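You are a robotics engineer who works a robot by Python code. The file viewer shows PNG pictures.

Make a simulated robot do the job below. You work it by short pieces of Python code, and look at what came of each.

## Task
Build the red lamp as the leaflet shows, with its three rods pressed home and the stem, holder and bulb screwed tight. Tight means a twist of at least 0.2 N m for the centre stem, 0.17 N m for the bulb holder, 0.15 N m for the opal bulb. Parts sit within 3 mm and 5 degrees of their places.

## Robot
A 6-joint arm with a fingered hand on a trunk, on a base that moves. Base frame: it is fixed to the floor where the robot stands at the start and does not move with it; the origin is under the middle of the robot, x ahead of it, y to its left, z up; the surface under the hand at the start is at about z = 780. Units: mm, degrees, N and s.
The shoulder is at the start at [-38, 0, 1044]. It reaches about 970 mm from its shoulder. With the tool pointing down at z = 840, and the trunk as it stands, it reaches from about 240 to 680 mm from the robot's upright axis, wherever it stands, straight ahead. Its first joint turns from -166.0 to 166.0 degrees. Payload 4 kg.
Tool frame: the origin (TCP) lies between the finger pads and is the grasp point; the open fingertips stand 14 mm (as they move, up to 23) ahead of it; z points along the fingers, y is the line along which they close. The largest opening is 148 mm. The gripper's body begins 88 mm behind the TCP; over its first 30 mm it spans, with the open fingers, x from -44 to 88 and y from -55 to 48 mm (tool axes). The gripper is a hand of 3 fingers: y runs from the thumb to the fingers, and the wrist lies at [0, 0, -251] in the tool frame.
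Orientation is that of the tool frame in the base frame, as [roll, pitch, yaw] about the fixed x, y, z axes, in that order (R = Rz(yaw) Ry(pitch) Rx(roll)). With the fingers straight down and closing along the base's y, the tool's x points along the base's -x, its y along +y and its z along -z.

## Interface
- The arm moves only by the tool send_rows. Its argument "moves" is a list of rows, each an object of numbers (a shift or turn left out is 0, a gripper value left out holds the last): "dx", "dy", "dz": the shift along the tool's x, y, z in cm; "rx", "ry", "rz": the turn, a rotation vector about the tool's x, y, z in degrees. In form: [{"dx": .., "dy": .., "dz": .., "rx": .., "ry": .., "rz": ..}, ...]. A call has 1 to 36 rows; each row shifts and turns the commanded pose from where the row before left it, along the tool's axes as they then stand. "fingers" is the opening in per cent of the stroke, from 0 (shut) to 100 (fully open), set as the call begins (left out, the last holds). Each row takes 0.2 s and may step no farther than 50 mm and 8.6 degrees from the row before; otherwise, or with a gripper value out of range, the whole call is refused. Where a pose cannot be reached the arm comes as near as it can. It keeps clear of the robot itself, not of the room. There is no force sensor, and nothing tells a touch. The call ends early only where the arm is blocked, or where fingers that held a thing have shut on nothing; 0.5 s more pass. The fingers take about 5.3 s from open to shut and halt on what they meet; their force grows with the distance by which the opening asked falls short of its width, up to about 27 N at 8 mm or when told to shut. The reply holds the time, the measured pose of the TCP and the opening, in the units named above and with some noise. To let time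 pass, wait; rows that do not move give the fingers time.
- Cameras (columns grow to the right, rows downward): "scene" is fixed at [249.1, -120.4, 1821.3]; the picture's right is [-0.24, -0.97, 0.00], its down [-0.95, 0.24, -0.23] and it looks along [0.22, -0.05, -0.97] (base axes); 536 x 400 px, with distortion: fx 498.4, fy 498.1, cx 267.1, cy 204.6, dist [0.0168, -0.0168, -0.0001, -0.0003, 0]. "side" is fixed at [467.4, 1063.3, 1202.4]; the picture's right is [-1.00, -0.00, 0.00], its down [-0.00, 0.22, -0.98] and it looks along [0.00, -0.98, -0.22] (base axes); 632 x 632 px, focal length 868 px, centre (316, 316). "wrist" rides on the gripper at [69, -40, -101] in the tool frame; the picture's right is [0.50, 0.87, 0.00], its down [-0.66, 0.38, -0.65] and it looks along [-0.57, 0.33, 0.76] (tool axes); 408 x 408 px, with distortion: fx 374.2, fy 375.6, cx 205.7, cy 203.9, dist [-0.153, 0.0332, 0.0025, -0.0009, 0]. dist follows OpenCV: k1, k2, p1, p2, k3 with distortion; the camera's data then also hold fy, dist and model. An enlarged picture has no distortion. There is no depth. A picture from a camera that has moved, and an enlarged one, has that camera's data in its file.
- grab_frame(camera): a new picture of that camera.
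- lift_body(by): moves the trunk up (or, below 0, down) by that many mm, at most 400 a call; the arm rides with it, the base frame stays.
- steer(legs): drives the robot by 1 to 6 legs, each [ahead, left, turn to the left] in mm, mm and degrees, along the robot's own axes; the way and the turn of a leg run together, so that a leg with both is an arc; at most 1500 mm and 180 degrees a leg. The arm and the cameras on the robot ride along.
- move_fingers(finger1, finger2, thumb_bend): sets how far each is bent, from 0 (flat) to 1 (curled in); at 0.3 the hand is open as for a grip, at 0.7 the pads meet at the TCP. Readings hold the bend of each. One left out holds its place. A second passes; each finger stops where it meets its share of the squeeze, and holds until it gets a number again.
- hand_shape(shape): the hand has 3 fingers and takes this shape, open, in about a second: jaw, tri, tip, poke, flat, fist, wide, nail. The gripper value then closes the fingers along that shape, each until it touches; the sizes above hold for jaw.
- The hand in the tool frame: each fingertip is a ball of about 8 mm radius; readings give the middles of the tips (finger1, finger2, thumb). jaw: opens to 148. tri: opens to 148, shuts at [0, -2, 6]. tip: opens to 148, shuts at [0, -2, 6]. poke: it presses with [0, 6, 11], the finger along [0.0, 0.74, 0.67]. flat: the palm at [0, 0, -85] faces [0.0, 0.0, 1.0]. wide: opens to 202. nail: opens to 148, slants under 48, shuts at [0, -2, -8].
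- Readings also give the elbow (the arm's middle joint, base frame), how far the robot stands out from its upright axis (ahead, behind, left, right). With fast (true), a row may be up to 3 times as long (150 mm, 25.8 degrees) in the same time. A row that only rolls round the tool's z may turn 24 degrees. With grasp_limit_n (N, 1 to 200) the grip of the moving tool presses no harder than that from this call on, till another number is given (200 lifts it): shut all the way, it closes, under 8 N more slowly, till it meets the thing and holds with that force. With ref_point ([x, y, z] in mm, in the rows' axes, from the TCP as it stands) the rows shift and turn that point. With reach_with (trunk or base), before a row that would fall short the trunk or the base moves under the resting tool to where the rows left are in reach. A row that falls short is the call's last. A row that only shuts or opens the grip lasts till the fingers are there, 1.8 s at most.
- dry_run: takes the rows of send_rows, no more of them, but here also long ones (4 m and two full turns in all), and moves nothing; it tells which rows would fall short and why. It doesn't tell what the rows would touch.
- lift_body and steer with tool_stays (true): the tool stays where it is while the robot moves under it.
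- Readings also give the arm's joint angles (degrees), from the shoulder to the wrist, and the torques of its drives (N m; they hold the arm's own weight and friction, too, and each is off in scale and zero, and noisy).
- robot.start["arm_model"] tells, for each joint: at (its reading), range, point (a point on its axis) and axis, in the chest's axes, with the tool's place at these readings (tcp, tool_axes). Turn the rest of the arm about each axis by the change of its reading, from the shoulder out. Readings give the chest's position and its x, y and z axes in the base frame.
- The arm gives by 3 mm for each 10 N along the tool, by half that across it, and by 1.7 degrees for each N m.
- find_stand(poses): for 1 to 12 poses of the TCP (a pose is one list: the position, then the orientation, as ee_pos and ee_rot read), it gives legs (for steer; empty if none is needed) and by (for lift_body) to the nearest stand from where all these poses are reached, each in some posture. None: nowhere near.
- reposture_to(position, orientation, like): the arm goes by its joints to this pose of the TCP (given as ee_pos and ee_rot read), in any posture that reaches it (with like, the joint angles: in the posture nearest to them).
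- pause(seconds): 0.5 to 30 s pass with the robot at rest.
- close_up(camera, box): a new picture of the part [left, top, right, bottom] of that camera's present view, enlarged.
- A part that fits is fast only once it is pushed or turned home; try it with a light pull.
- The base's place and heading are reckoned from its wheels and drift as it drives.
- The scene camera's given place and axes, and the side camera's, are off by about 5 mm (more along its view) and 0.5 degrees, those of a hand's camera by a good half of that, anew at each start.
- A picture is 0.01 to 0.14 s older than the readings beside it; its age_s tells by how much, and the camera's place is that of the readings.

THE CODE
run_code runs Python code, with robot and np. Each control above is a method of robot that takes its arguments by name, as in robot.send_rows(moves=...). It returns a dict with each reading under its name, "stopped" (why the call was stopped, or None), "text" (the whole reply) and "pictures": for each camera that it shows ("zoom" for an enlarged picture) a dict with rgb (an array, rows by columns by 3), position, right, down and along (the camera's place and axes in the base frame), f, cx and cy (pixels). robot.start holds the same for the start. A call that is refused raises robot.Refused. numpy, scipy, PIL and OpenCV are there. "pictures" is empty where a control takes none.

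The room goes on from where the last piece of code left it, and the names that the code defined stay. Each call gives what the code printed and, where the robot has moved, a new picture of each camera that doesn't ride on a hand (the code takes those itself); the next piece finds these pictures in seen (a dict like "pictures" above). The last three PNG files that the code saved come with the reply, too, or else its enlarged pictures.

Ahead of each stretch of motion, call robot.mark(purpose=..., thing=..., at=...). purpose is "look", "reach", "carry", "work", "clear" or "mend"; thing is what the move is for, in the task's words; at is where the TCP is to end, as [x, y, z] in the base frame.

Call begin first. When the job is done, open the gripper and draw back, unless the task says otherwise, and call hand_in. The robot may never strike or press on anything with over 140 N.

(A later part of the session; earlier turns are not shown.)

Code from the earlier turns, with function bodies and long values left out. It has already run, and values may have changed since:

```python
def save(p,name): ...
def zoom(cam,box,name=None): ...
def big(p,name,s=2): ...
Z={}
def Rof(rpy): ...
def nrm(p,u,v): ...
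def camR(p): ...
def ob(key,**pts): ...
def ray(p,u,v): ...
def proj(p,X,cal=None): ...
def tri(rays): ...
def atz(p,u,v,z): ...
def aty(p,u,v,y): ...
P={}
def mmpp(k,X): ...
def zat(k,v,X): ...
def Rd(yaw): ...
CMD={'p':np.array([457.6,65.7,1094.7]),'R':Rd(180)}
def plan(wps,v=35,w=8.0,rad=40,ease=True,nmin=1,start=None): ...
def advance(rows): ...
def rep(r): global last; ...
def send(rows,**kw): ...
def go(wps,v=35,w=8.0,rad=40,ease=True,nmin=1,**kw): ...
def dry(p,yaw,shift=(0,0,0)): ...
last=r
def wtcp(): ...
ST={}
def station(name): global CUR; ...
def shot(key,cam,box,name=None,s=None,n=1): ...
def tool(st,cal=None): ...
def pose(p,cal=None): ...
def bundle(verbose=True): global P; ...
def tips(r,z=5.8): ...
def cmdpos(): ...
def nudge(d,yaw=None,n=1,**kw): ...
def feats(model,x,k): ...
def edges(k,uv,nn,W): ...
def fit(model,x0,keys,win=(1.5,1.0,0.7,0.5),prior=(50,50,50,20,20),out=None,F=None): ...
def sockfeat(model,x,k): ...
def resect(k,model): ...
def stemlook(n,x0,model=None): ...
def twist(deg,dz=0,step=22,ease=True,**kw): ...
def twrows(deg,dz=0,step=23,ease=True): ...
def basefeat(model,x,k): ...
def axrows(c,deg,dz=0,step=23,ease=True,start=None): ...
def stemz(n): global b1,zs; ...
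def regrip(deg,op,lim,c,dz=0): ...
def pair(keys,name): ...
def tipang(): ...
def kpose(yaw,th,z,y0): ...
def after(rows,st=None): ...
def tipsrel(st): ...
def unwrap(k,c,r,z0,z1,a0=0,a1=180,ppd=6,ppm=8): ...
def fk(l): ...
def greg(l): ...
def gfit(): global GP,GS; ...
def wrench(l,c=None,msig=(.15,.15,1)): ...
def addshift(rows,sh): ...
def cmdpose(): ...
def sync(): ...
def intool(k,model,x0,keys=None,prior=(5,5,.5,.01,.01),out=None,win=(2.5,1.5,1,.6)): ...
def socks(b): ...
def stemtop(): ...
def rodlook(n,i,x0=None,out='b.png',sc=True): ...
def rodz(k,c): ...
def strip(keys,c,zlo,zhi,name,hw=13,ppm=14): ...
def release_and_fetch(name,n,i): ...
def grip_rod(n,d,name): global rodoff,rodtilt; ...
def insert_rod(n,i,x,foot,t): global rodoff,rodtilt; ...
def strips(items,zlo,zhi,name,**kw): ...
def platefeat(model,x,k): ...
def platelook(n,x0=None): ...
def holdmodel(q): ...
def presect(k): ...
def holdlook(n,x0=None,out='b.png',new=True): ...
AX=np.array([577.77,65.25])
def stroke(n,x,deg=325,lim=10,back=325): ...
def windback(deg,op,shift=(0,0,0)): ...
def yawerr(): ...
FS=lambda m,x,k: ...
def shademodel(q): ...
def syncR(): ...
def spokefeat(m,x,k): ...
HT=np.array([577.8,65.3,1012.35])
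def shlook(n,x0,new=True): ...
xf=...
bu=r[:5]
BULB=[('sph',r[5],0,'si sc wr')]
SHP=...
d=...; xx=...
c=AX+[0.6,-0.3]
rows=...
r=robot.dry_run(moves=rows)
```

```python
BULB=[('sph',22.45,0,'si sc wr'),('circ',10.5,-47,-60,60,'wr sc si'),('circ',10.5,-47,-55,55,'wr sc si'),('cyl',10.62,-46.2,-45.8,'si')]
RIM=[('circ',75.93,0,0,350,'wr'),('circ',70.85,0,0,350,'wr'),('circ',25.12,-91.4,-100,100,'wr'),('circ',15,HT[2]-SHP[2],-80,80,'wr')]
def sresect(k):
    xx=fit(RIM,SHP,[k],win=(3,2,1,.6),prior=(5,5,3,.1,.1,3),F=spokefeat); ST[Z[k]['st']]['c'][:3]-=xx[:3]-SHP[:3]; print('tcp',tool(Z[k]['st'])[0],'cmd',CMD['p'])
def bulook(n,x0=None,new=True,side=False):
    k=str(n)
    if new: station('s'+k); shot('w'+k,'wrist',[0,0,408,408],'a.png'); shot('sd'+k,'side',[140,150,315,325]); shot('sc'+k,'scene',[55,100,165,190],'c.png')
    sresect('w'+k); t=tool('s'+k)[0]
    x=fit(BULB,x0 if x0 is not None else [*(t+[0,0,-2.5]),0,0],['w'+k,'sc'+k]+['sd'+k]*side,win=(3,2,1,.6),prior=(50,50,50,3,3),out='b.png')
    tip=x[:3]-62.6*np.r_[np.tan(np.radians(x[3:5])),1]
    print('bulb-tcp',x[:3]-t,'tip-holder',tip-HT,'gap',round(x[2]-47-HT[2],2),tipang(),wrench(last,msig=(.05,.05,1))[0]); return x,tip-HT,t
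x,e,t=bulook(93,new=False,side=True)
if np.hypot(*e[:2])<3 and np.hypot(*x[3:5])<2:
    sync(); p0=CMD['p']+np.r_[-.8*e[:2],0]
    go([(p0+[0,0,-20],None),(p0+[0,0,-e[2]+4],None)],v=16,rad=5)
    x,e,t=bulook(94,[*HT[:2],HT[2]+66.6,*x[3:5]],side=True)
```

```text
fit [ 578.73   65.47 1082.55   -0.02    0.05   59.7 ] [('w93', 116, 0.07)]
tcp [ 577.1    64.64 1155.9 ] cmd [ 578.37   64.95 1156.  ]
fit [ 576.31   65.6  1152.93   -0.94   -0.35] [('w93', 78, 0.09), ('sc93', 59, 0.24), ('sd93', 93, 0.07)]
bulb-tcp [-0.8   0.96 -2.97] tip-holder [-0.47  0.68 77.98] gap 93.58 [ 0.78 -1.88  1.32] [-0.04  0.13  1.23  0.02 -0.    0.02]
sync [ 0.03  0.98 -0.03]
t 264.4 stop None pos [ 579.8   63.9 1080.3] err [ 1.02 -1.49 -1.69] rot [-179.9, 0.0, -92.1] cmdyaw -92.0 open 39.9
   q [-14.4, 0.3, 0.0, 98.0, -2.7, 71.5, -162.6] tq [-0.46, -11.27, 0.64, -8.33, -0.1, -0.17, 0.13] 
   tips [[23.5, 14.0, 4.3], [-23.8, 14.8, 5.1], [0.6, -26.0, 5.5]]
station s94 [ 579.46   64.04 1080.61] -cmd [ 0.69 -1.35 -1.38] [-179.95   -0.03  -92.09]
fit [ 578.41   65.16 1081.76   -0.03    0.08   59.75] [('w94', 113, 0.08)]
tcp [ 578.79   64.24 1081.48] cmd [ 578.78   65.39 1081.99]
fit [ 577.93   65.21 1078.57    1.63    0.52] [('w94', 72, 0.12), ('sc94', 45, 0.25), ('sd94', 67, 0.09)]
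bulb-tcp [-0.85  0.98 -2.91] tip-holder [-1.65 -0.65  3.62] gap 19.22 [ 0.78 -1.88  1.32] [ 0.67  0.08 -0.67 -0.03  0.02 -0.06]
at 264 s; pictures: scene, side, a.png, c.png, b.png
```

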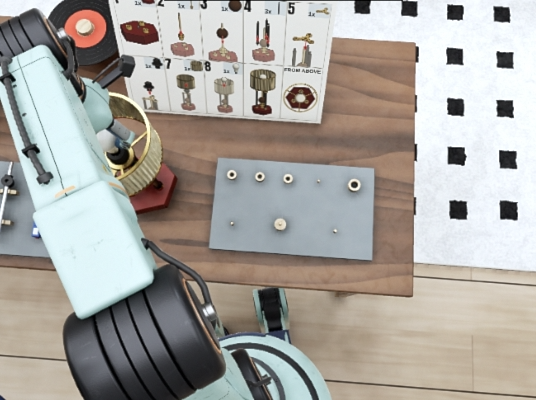

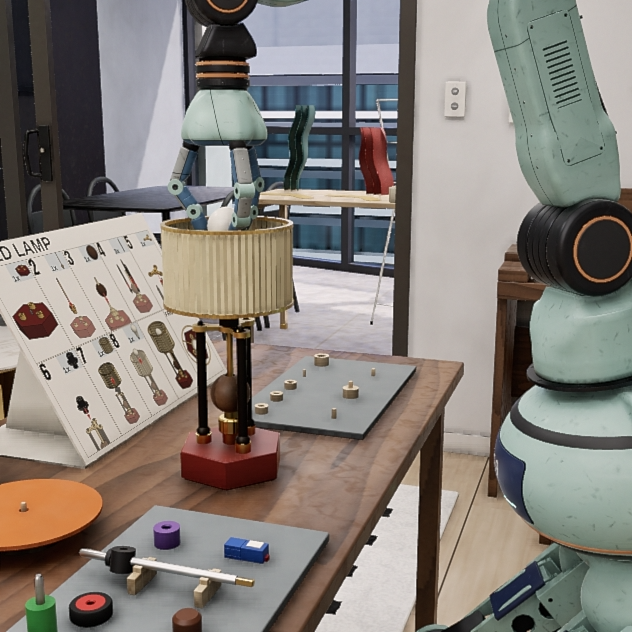

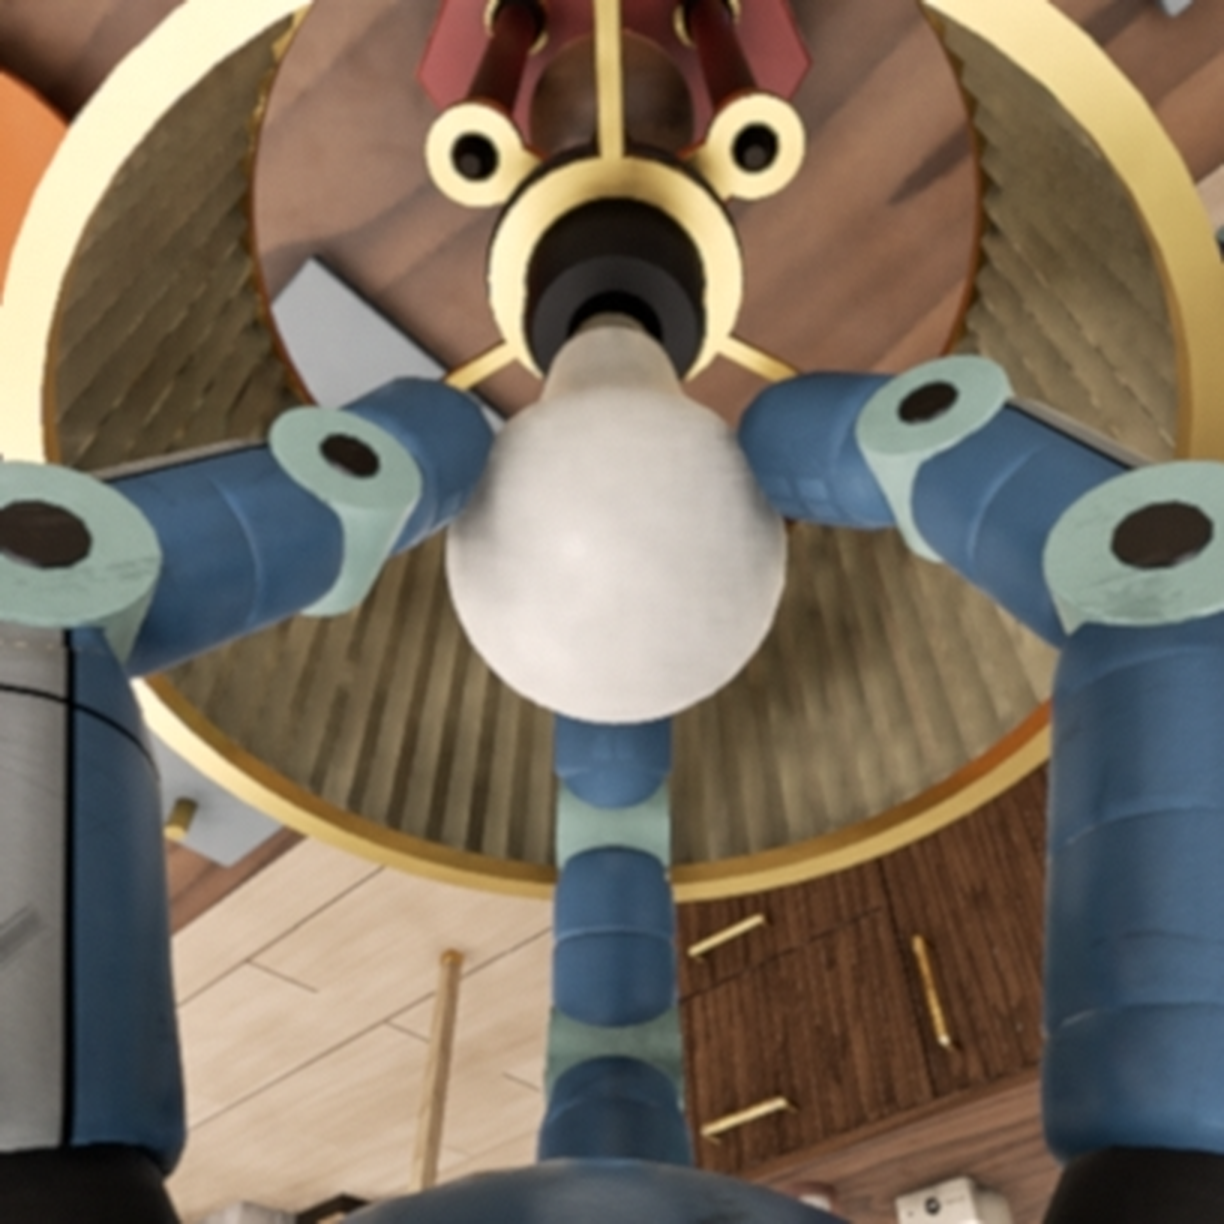

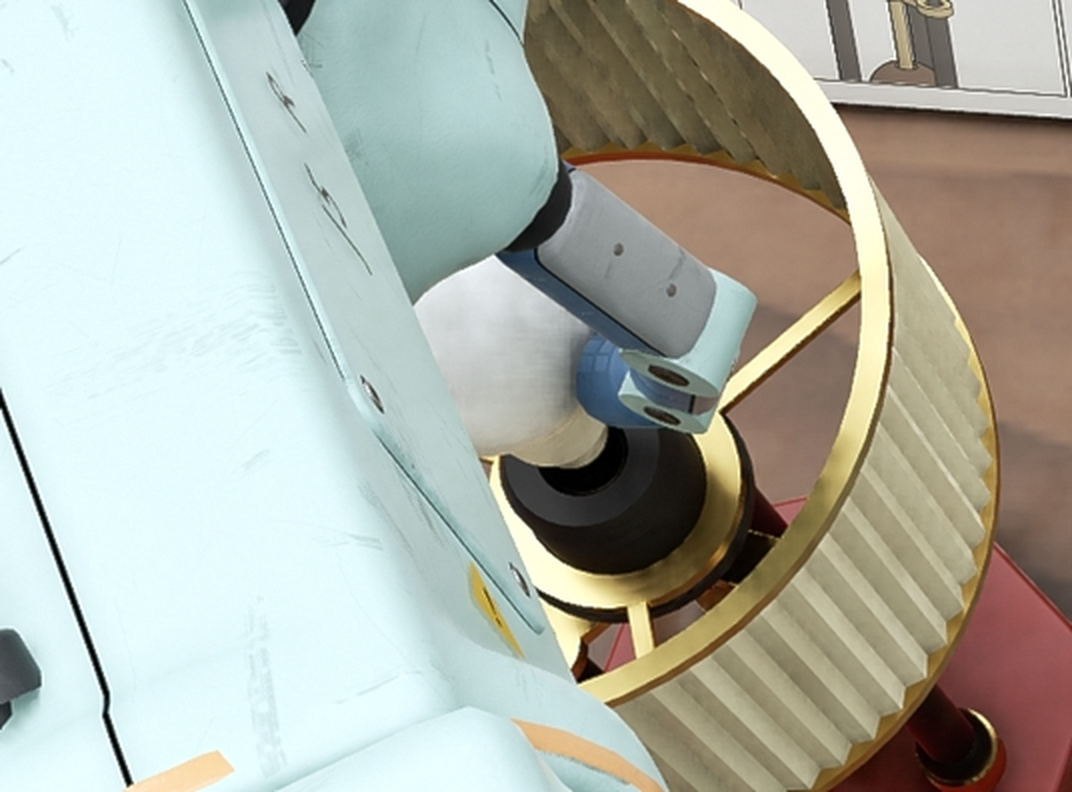

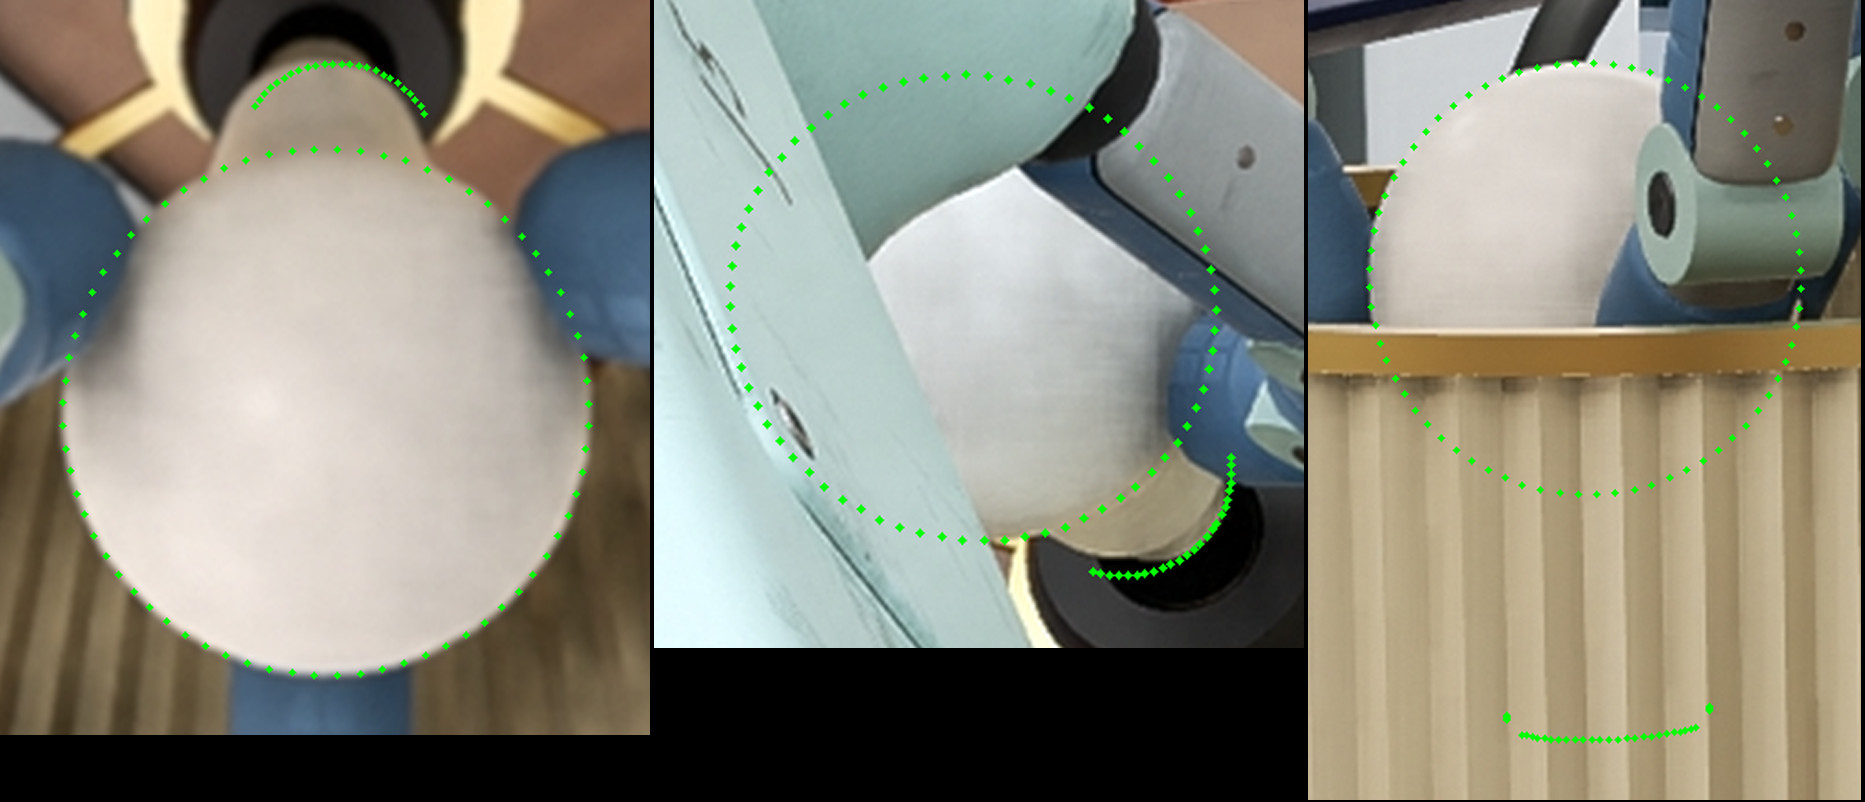

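```python
BULB=[('sph',22.45,0,'si sc wr'),('circ',10.5,-47,-60,60,'wr'),('circ',10.5,-47,-55,55,'wr')]
x,e,t=bulook(94,[577.93,65.21,1078.57,-.94,-.35],new=False,side=True)
sync(); p0=CMD['p']+[-.7,-.3,-e[2]]
go([(p0+[0,0,1],None),(p0+[0,0,-7],None)],v=3,rad=1,ease=False)
x,e,t=bulook(95,[*HT[:2],HT[2]+62.6-6,-.5,-.2],side=True)
F=wrench(last,msig=(.05,.05,1))[0]
if e[2]<-6 and F[2]>-3:
    sync(); go([(CMD['p']+np.r_[.6*(HT[:2]-x[:2]),-4],None)],v=2,ease=False)
    x,e,t=bulook(96,[*HT[:2],x[2]-2.5,0,0],side=True)
```

```text
fit [ 577.74   65.36 1082.62   -0.02    0.08   59.74] [('w94', 113, 0.08)]
tcp [ 578.79   64.24 1081.49] cmd [ 578.78   65.39 1081.99]
fit [ 577.96   65.15 1078.62   -0.83   -0.02] [('w94', 85, 0.1), ('sc94', 29, 0.25), ('sd94', 38, 0.11)]
bulb-tcp [-0.83  0.92 -2.87] tip-holder [ 1.07 -0.13  3.67] gap 19.27 [ 0.78 -1.88  1.32] [ 0.67  0.08 -0.67 -0.03  0.02 -0.06]
sync [-0.04  0.15 -0.02]
t 265.8 stop None pos [ 577.3   65.2 1070.6] err [-0.74 -0.03 -0.7 ] rot [180.0, 0.0, -92.1] cmdyaw -92.0 open 39.4
   q [-14.5, 0.7, 0.0, 99.4, -2.7, 69.9, -162.5] tq [-0.72, -11.67, 0.1, -8.1, 0.37, 0.01, -0.02] 
   tips [[22.5, 14.0, 6.3], [-23.8, 14.8, 5.1], [0.0, -26.1, 6.2]]
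station s95 [ 577.92   65.23 1070.71] -cmd [-0.12 -0.   -0.59] [179.98  -0.01 -92.08]
fit [ 577.09   65.81 1082.97   -0.01    0.1    59.74] [('w95', 98, 0.09)]
tcp [ 578.57   64.79 1070.37] cmd [ 578.04   65.23 1071.3 ]
fit [ 577.69   65.73 1067.35    0.02    0.11] [('w95', 83, 0.06), ('sc95', 30, 0.27), ('sd95', 33, 0.11)]
bulb-tcp [-0.87  0.94 -3.02] tip-holder [-0.13  0.3  -7.6 ] gap 8.0 [ 1.89 -1.88  0.  ] [-0.56  1.66 -0.13 -0.    0.02  0.06]
sync [-0.02 -0.63  0.3 ]
t 266.8 stop None pos [ 578.6   64.8 1067.9] err [0.52 0.45 0.3 ] rot [180.0, 0.0, -92.1] cmdyaw -92.0 open 39.4
   q [-14.4, 0.8, 0.0, 99.7, -2.7, 69.4, -162.5] tq [0.79, -11.5, -0.14, -6.89, -0.02, -0.15, -0.04] 
   tips [[22.7, 13.6, 4.5], [-24.0, 13.5, 4.6], [-0.6, -26.1, 4.3]]
station s96 [ 578.64   65.36 1067.38] -cmd [ 0.56  1.01 -0.22] [180.     0.02 -92.11]
fit [ 578.02   66.16 1082.16    0.01    0.07   59.7 ] [('w96', 99, 0.07)]
tcp [ 578.35   64.56 1067.86] cmd [ 578.08   64.35 1067.6 ]
fit [ 577.83   65.76 1067.36    0.19    0.14] [('w96', 85, 0.08), ('sc96', 33, 0.34), ('sd96', 35, 0.07)]
bulb-tcp [-0.52  1.19 -0.49] tip-holder [-0.18  0.31 -7.59] gap 8.01 [ 0.93  0.64 -1.32] [ 0.18 -0.16 -1.88  0.03 -0.    0.05]
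at 267 s; pictures: scene, side, a.png, c.png, b.png
```

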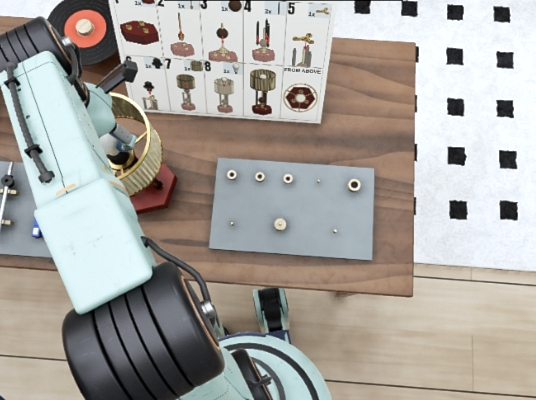

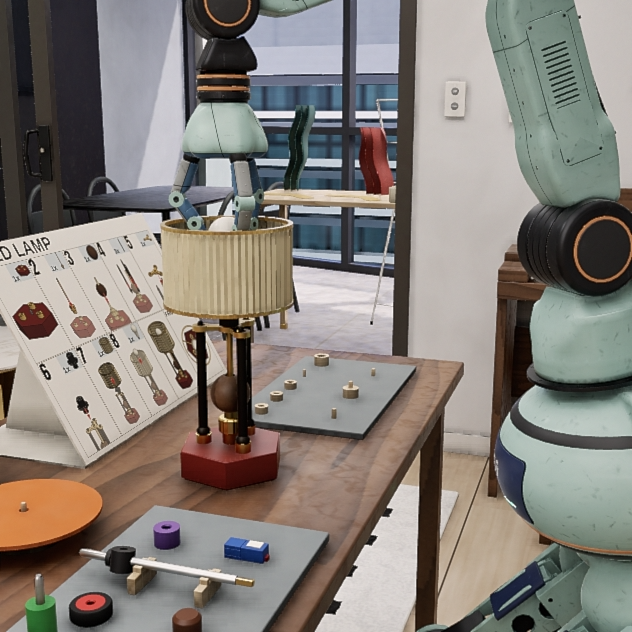

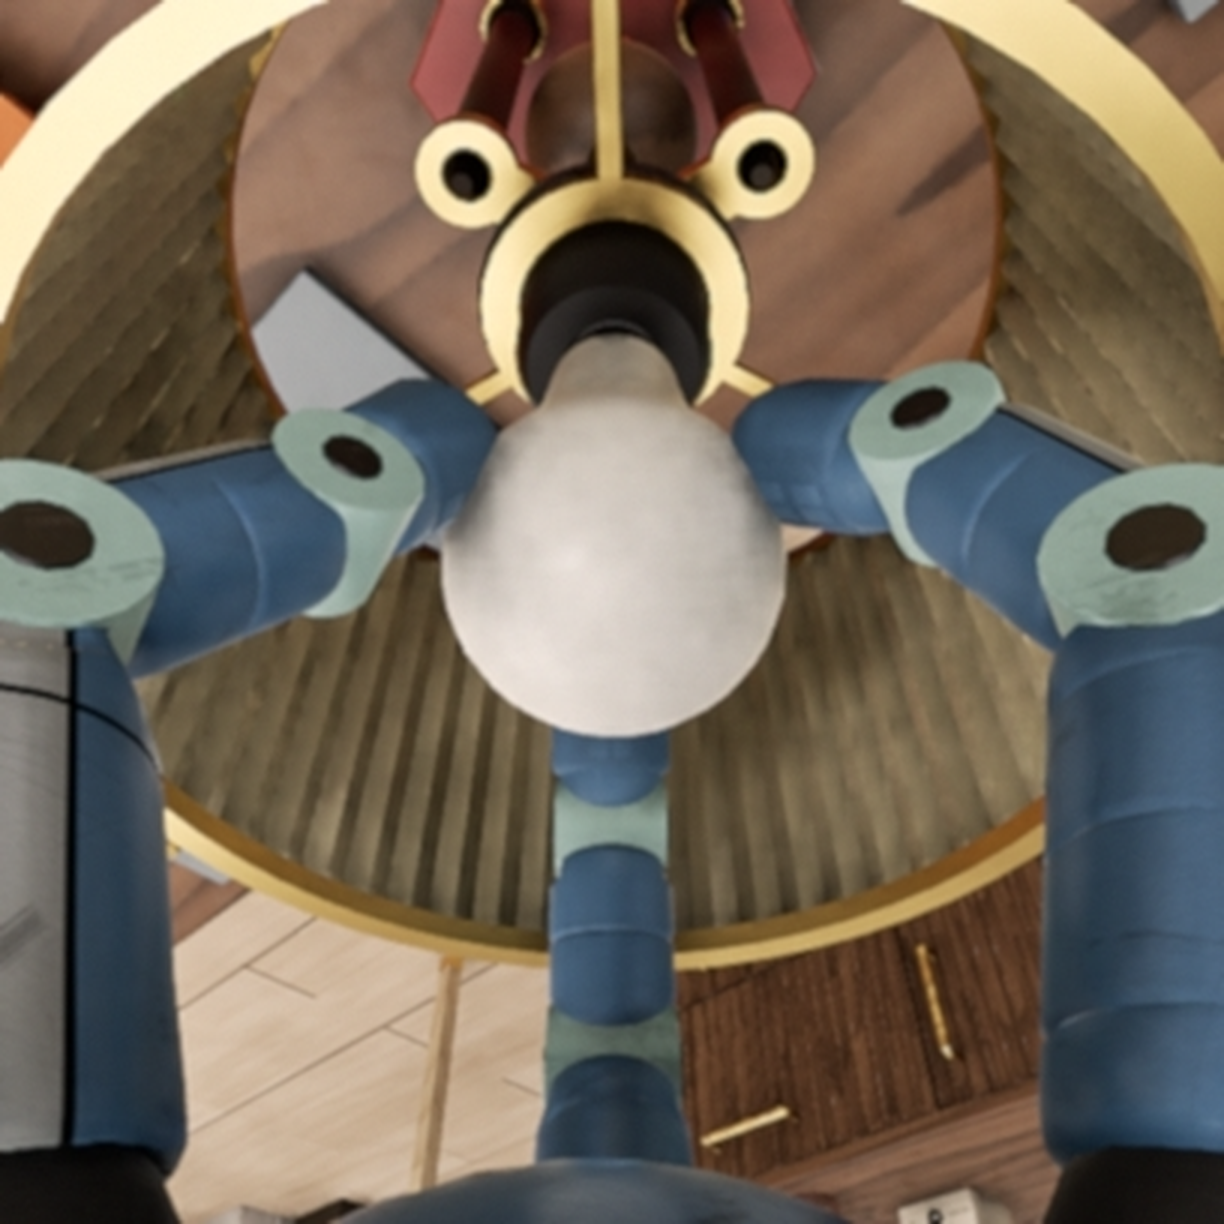

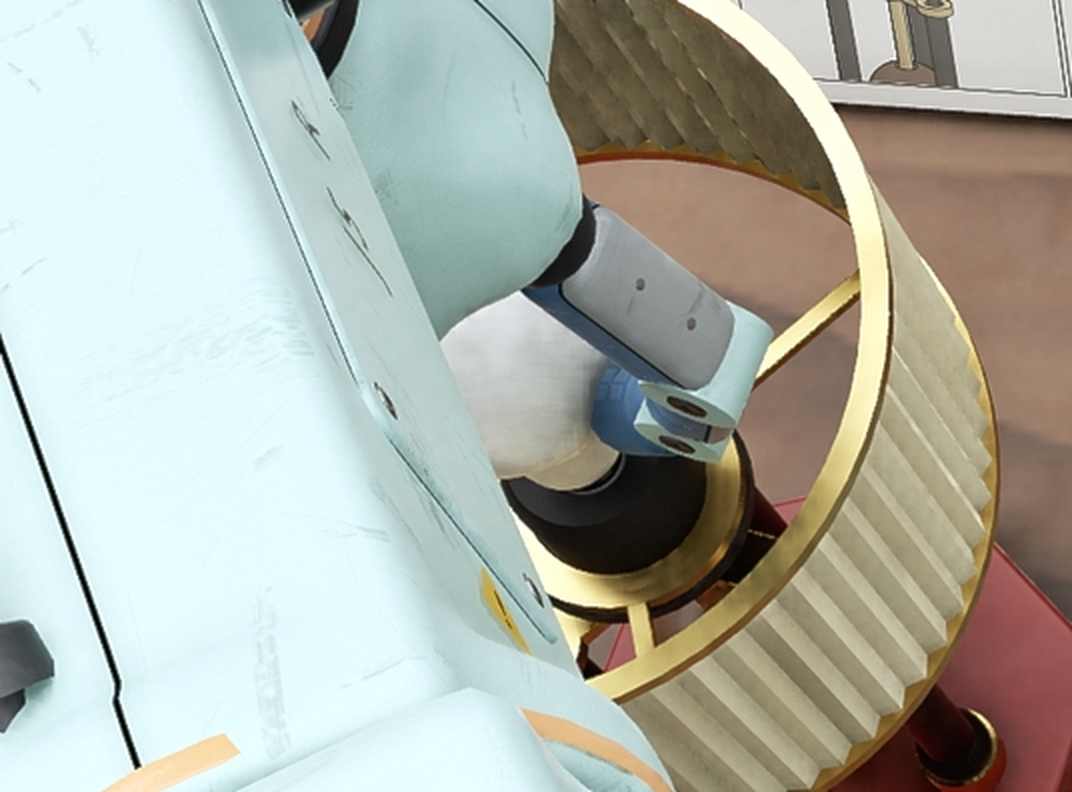

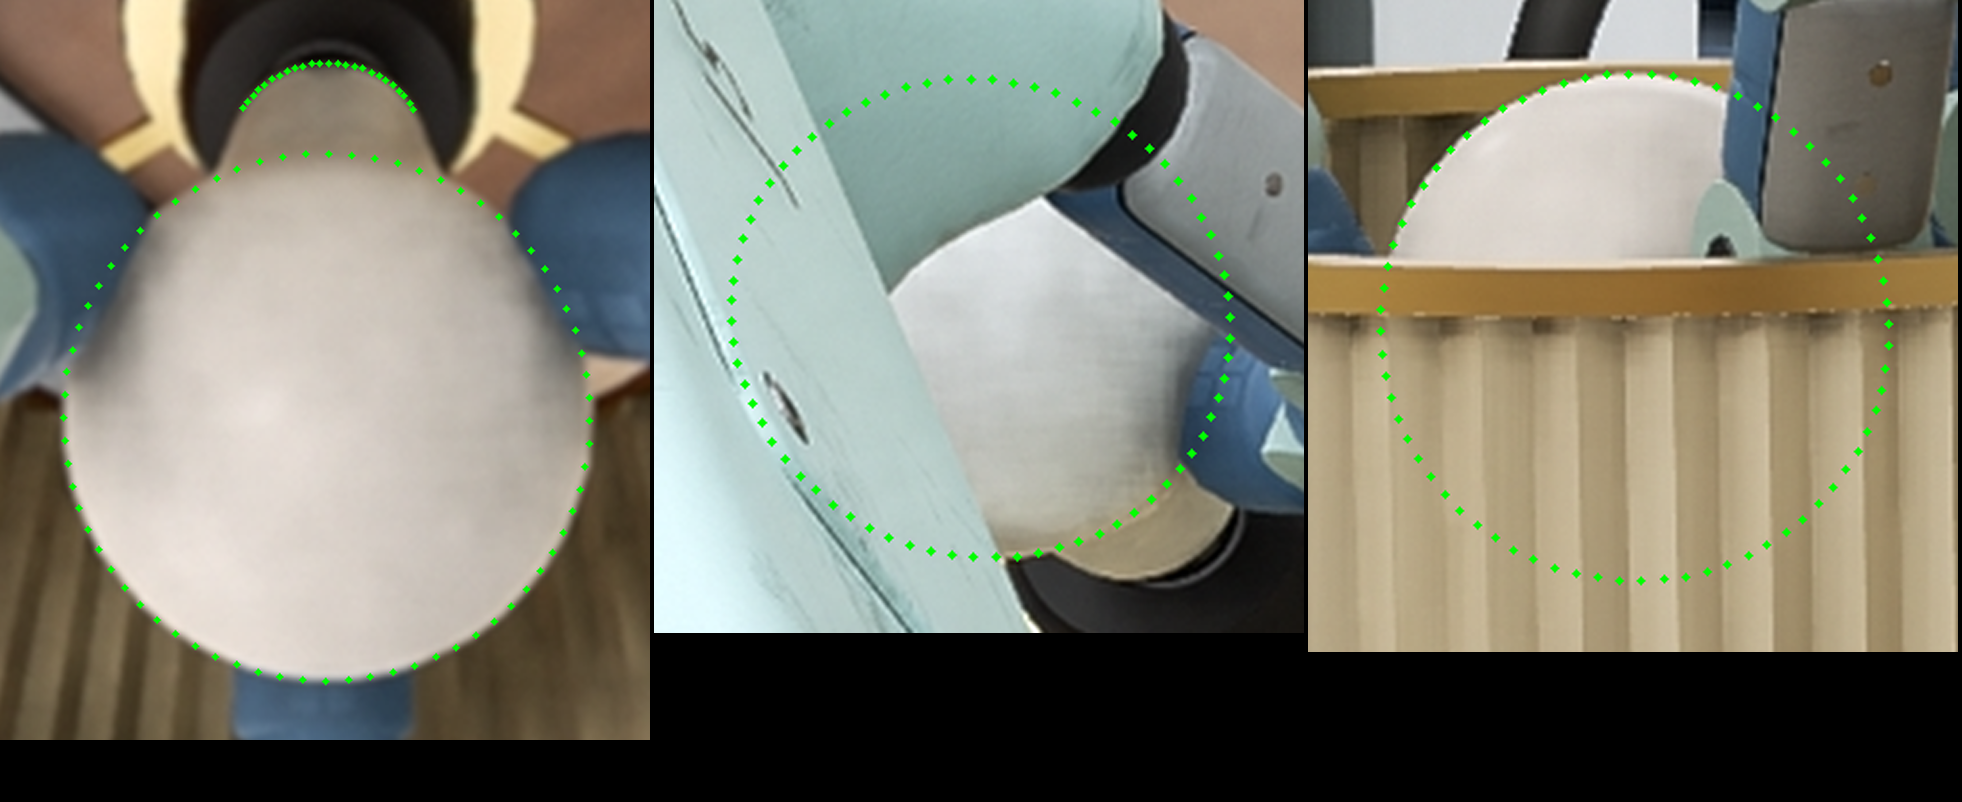

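```python
AX=np.array([577.7,65.4])
sync(); robot.mark(purpose='work',thing='opal bulb',at=[float(AX[0]),float(AX[1]),1063])
rows=axrows(AX,325,2.0); r=robot.dry_run(moves=rows); print(r['text'])
send(rows)
x,e,t=bulook(97,[*HT[:2],x[2]-2.5,0,0],side=True)
```

```text
sync [ 0.03  0.21 -0.73]
every row is in reach
fingertips at the last pose, as now bent (base frame): [[579.0, 39.0, 1061.0], [554.0, 78.0, 1061.0], [600.0, 79.0, 1061.0]]
t 270.4 stop None pos [ 578.4   64.8 1064.5] err [-0.12 -0.14 -0.37] rot [179.9, 0.3, -56.8] cmdyaw -57.0 open 38.2
   q [-14.3, 1.0, 0.0, 99.9, -2.6, 69.2, 162.0] tq [0.48, -12.79, -0.03, -8.87, 0.04, 0.05, 0.06] 
   tips [[22.7, 13.6, 4.5], [-24.0, 13.5, 4.6], [-0.6, -26.1, 4.3]]
station s97 [ 577.87   64.59 1064.72] -cmd [-0.65 -0.35 -0.15] [179.87   0.2  -56.75]
fit [ 577.14   65.3  1082.87   -0.01    0.07   59.13] [('w97', 105, 0.09)]
tcp [ 578.47   64.65 1064.48] cmd [ 578.52   64.94 1064.87]
fit [ 577.55   65.57 1064.82    0.02    0.15] [('w97', 81, 0.07), ('sc97', 42, 0.28), ('sd97', 40, 0.09)]
bulb-tcp [-0.92  0.91  0.35] tip-holder [ -0.28   0.1  -10.13] gap 5.47 [ 0.93  0.64 -1.32] [-0.32 -0.13  2.09  0.01  0.03 -0.04]
at 270 s; pictures: scene, side, a.png, c.png, b.png
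```

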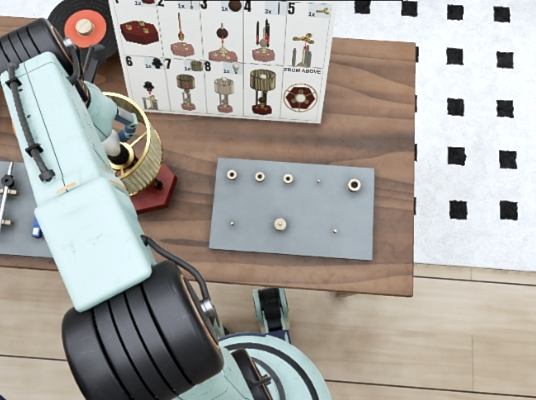

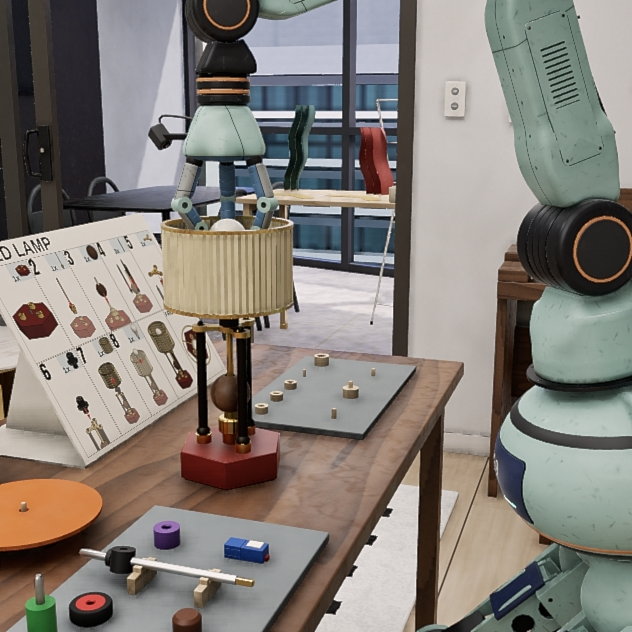

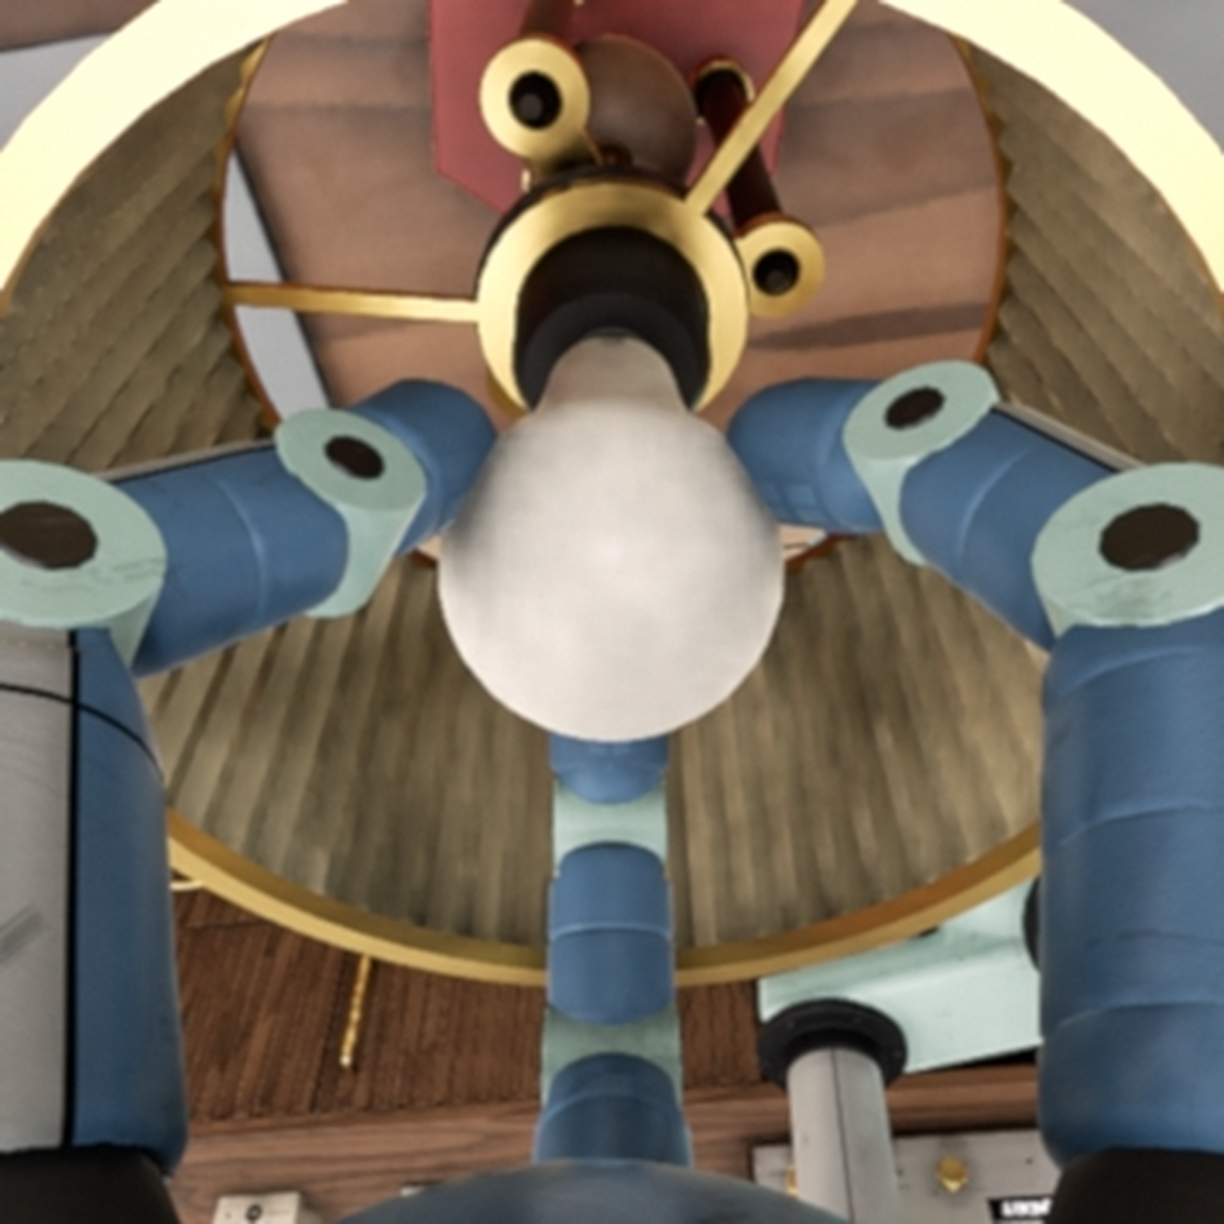

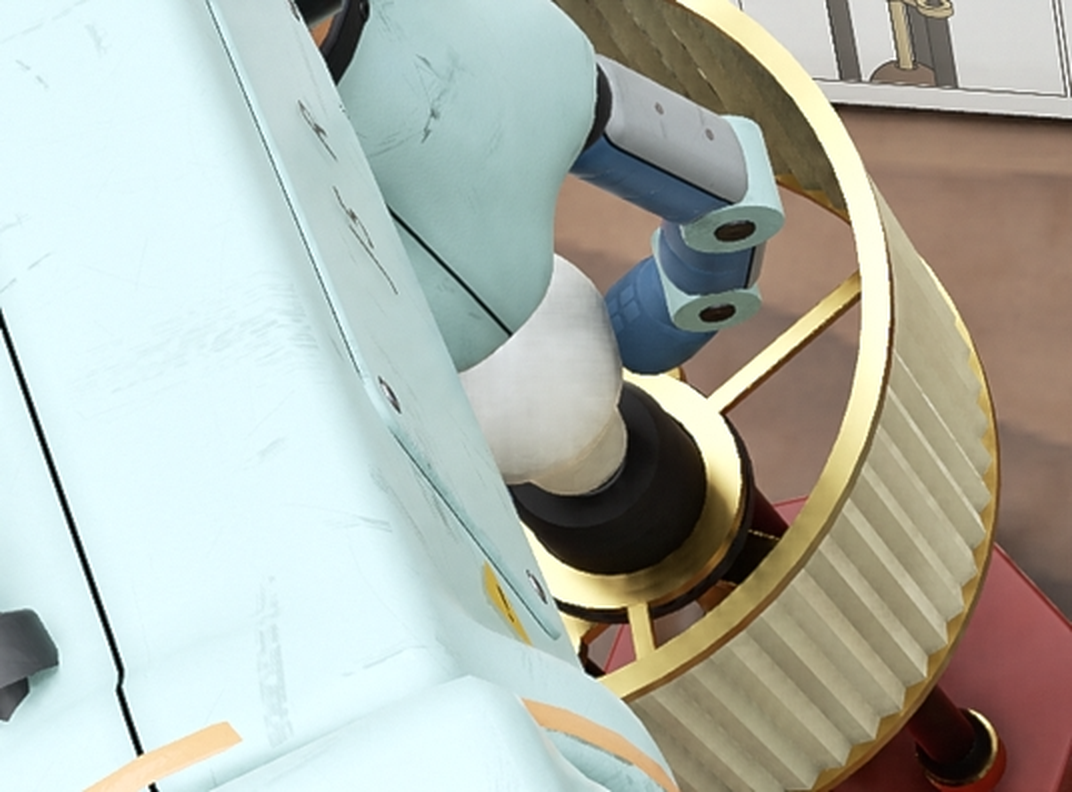

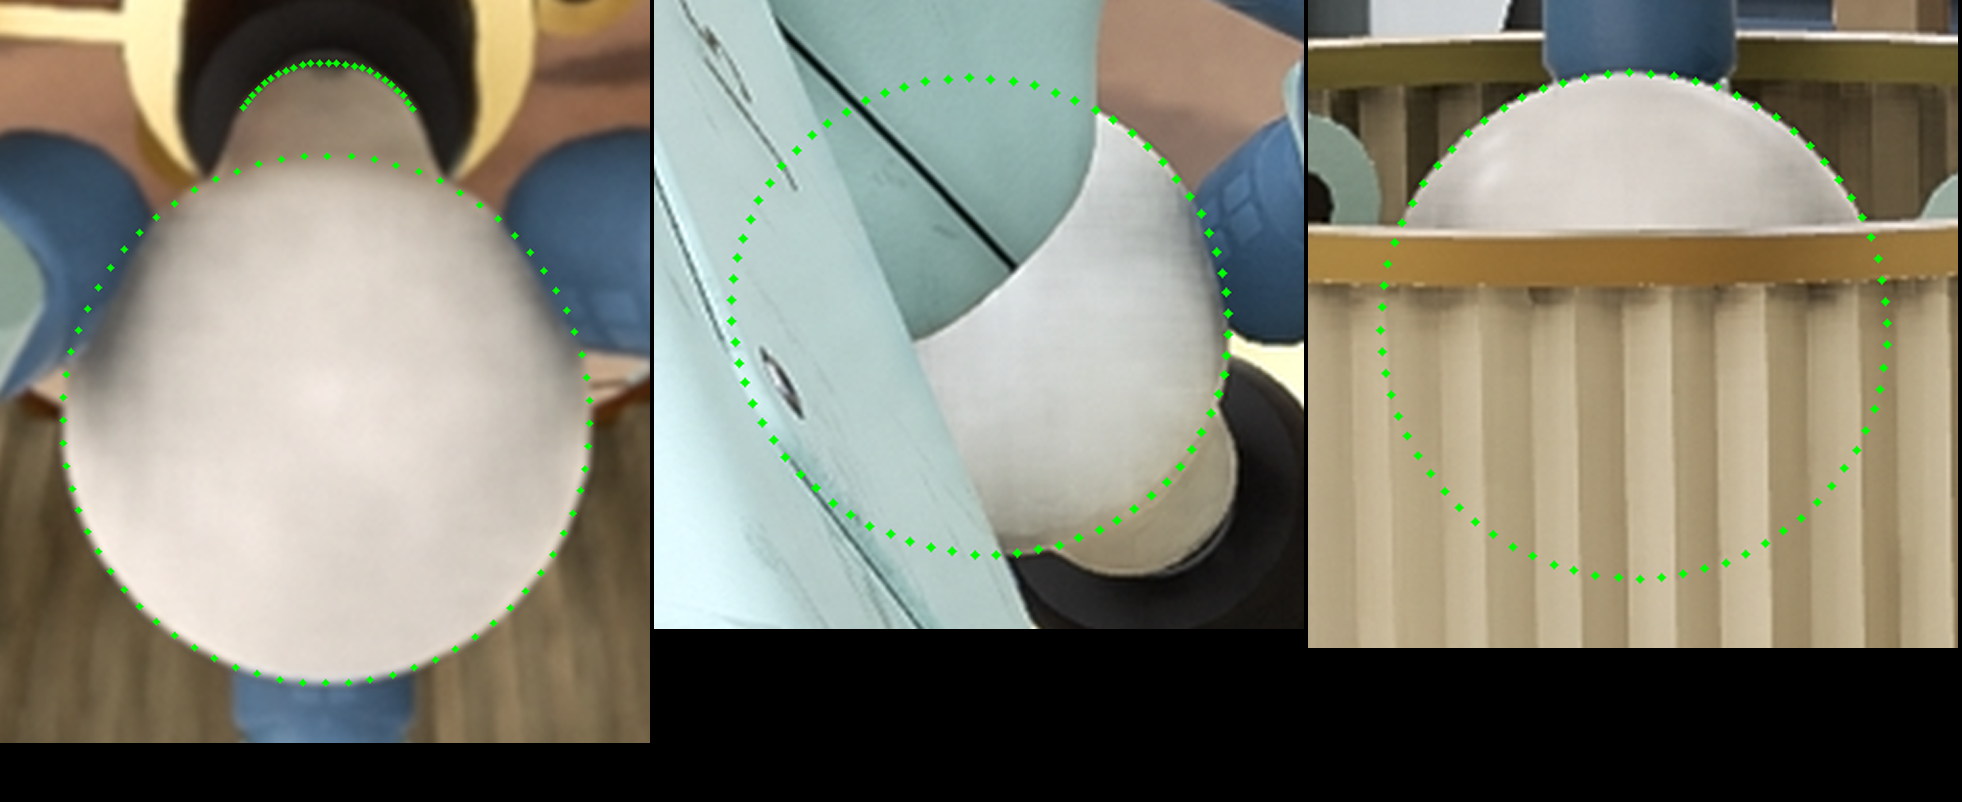

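```python
sync(); regrip(325,27,8.5,AX,dz=x[2]+3.8-CMD['p'][2]); sync()
F=wrench(last,msig=(.03,.03,1))[0]; print('grip',tipang(),F)
if np.hypot(*F[:2])<4.5 and last['opening']<46:
    send(axrows(AX,325,2.55))
x,e,t=bulook(98,[*HT[:2],x[2]-2.5,0,0],side=True)
```

```text
sync [-0.16 -0.09  0.4 ]
t 274.8 stop None pos [ 577.    65.2 1068.8] err [-0.7  -0.2   0.18] rot [179.9, 0.0, -91.9] cmdyaw -92.0 open 55.4
   q [-14.6, 0.7, 0.0, 99.6, -2.8, 69.7, -162.5] tq [0.61, -12.37, 0.14, -7.89, -0.02, -0.13, 0.03] 
   tips [[30.7, 17.1, 6.4], [-31.0, 16.4, 5.9], [-0.8, -35.4, 5.7]]
t 276.9 stop None pos [ 577.8   64.8 1067.9] err [ 0.1  -0.6  -0.72] rot [-180.0, 0.0, -92.2] cmdyaw -92.0 open 40.4
   q [-14.6, 0.5, 0.0, 99.8, -2.8, 69.5, -162.2] tq [-1.28, -14.35, -0.55, -8.84, 0.13, 0.25, 0.05] 
   tips [[23.6, 14.4, 5.4], [-24.5, 13.5, 5.2], [0.2, -26.9, 6.2]]
sync [ 0.02 -0.44  0.84]
grip [1.39 1.14 0.43] [-1.59  0.6   5.02 -0.01 -0.    0.03]
t 280.4 stop None pos [ 577.2   64.5 1065.2] err [-0.78 -0.55 -1.72] rot [180.0, 0.1, -57.2] cmdyaw -57.0 open 39.7
   q [-14.4, 0.8, 0.0, 100.0, -2.6, 69.3, 162.5] tq [-0.72, -13.34, -0.27, -8.9, -0.09, -0.03, -0.03] 
   tips [[23.7, 12.9, 5.4], [-24.5, 13.5, 5.2], [0.2, -26.9, 6.2]]
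station s98 [ 576.6    64.58 1066.4 ] -cmd [-1.37 -0.47 -0.52] [179.93   0.13 -57.19]
fit [ 576.66   64.78 1083.36   -0.02    0.07   59.4 ] [('w98', 108, 0.08)]
tcp [ 577.68   65.16 1065.67] cmd [ 577.98   65.05 1066.92]
fit [ 577.67   65.5  1062.34    0.12    0.09] [('w98', 83, 0.05), ('sc98', 41, 0.23), ('sd98', 41, 0.12)]
bulb-tcp [-0.    0.33 -3.32] tip-holder [ -0.25   0.1  -12.61] gap 2.99 [-1.44  1.14  0.43] [-0.19  0.03  3.04 -0.03  0.    0.1 ]
at 280 s; pictures: scene, side, a.png, c.png, b.png
```

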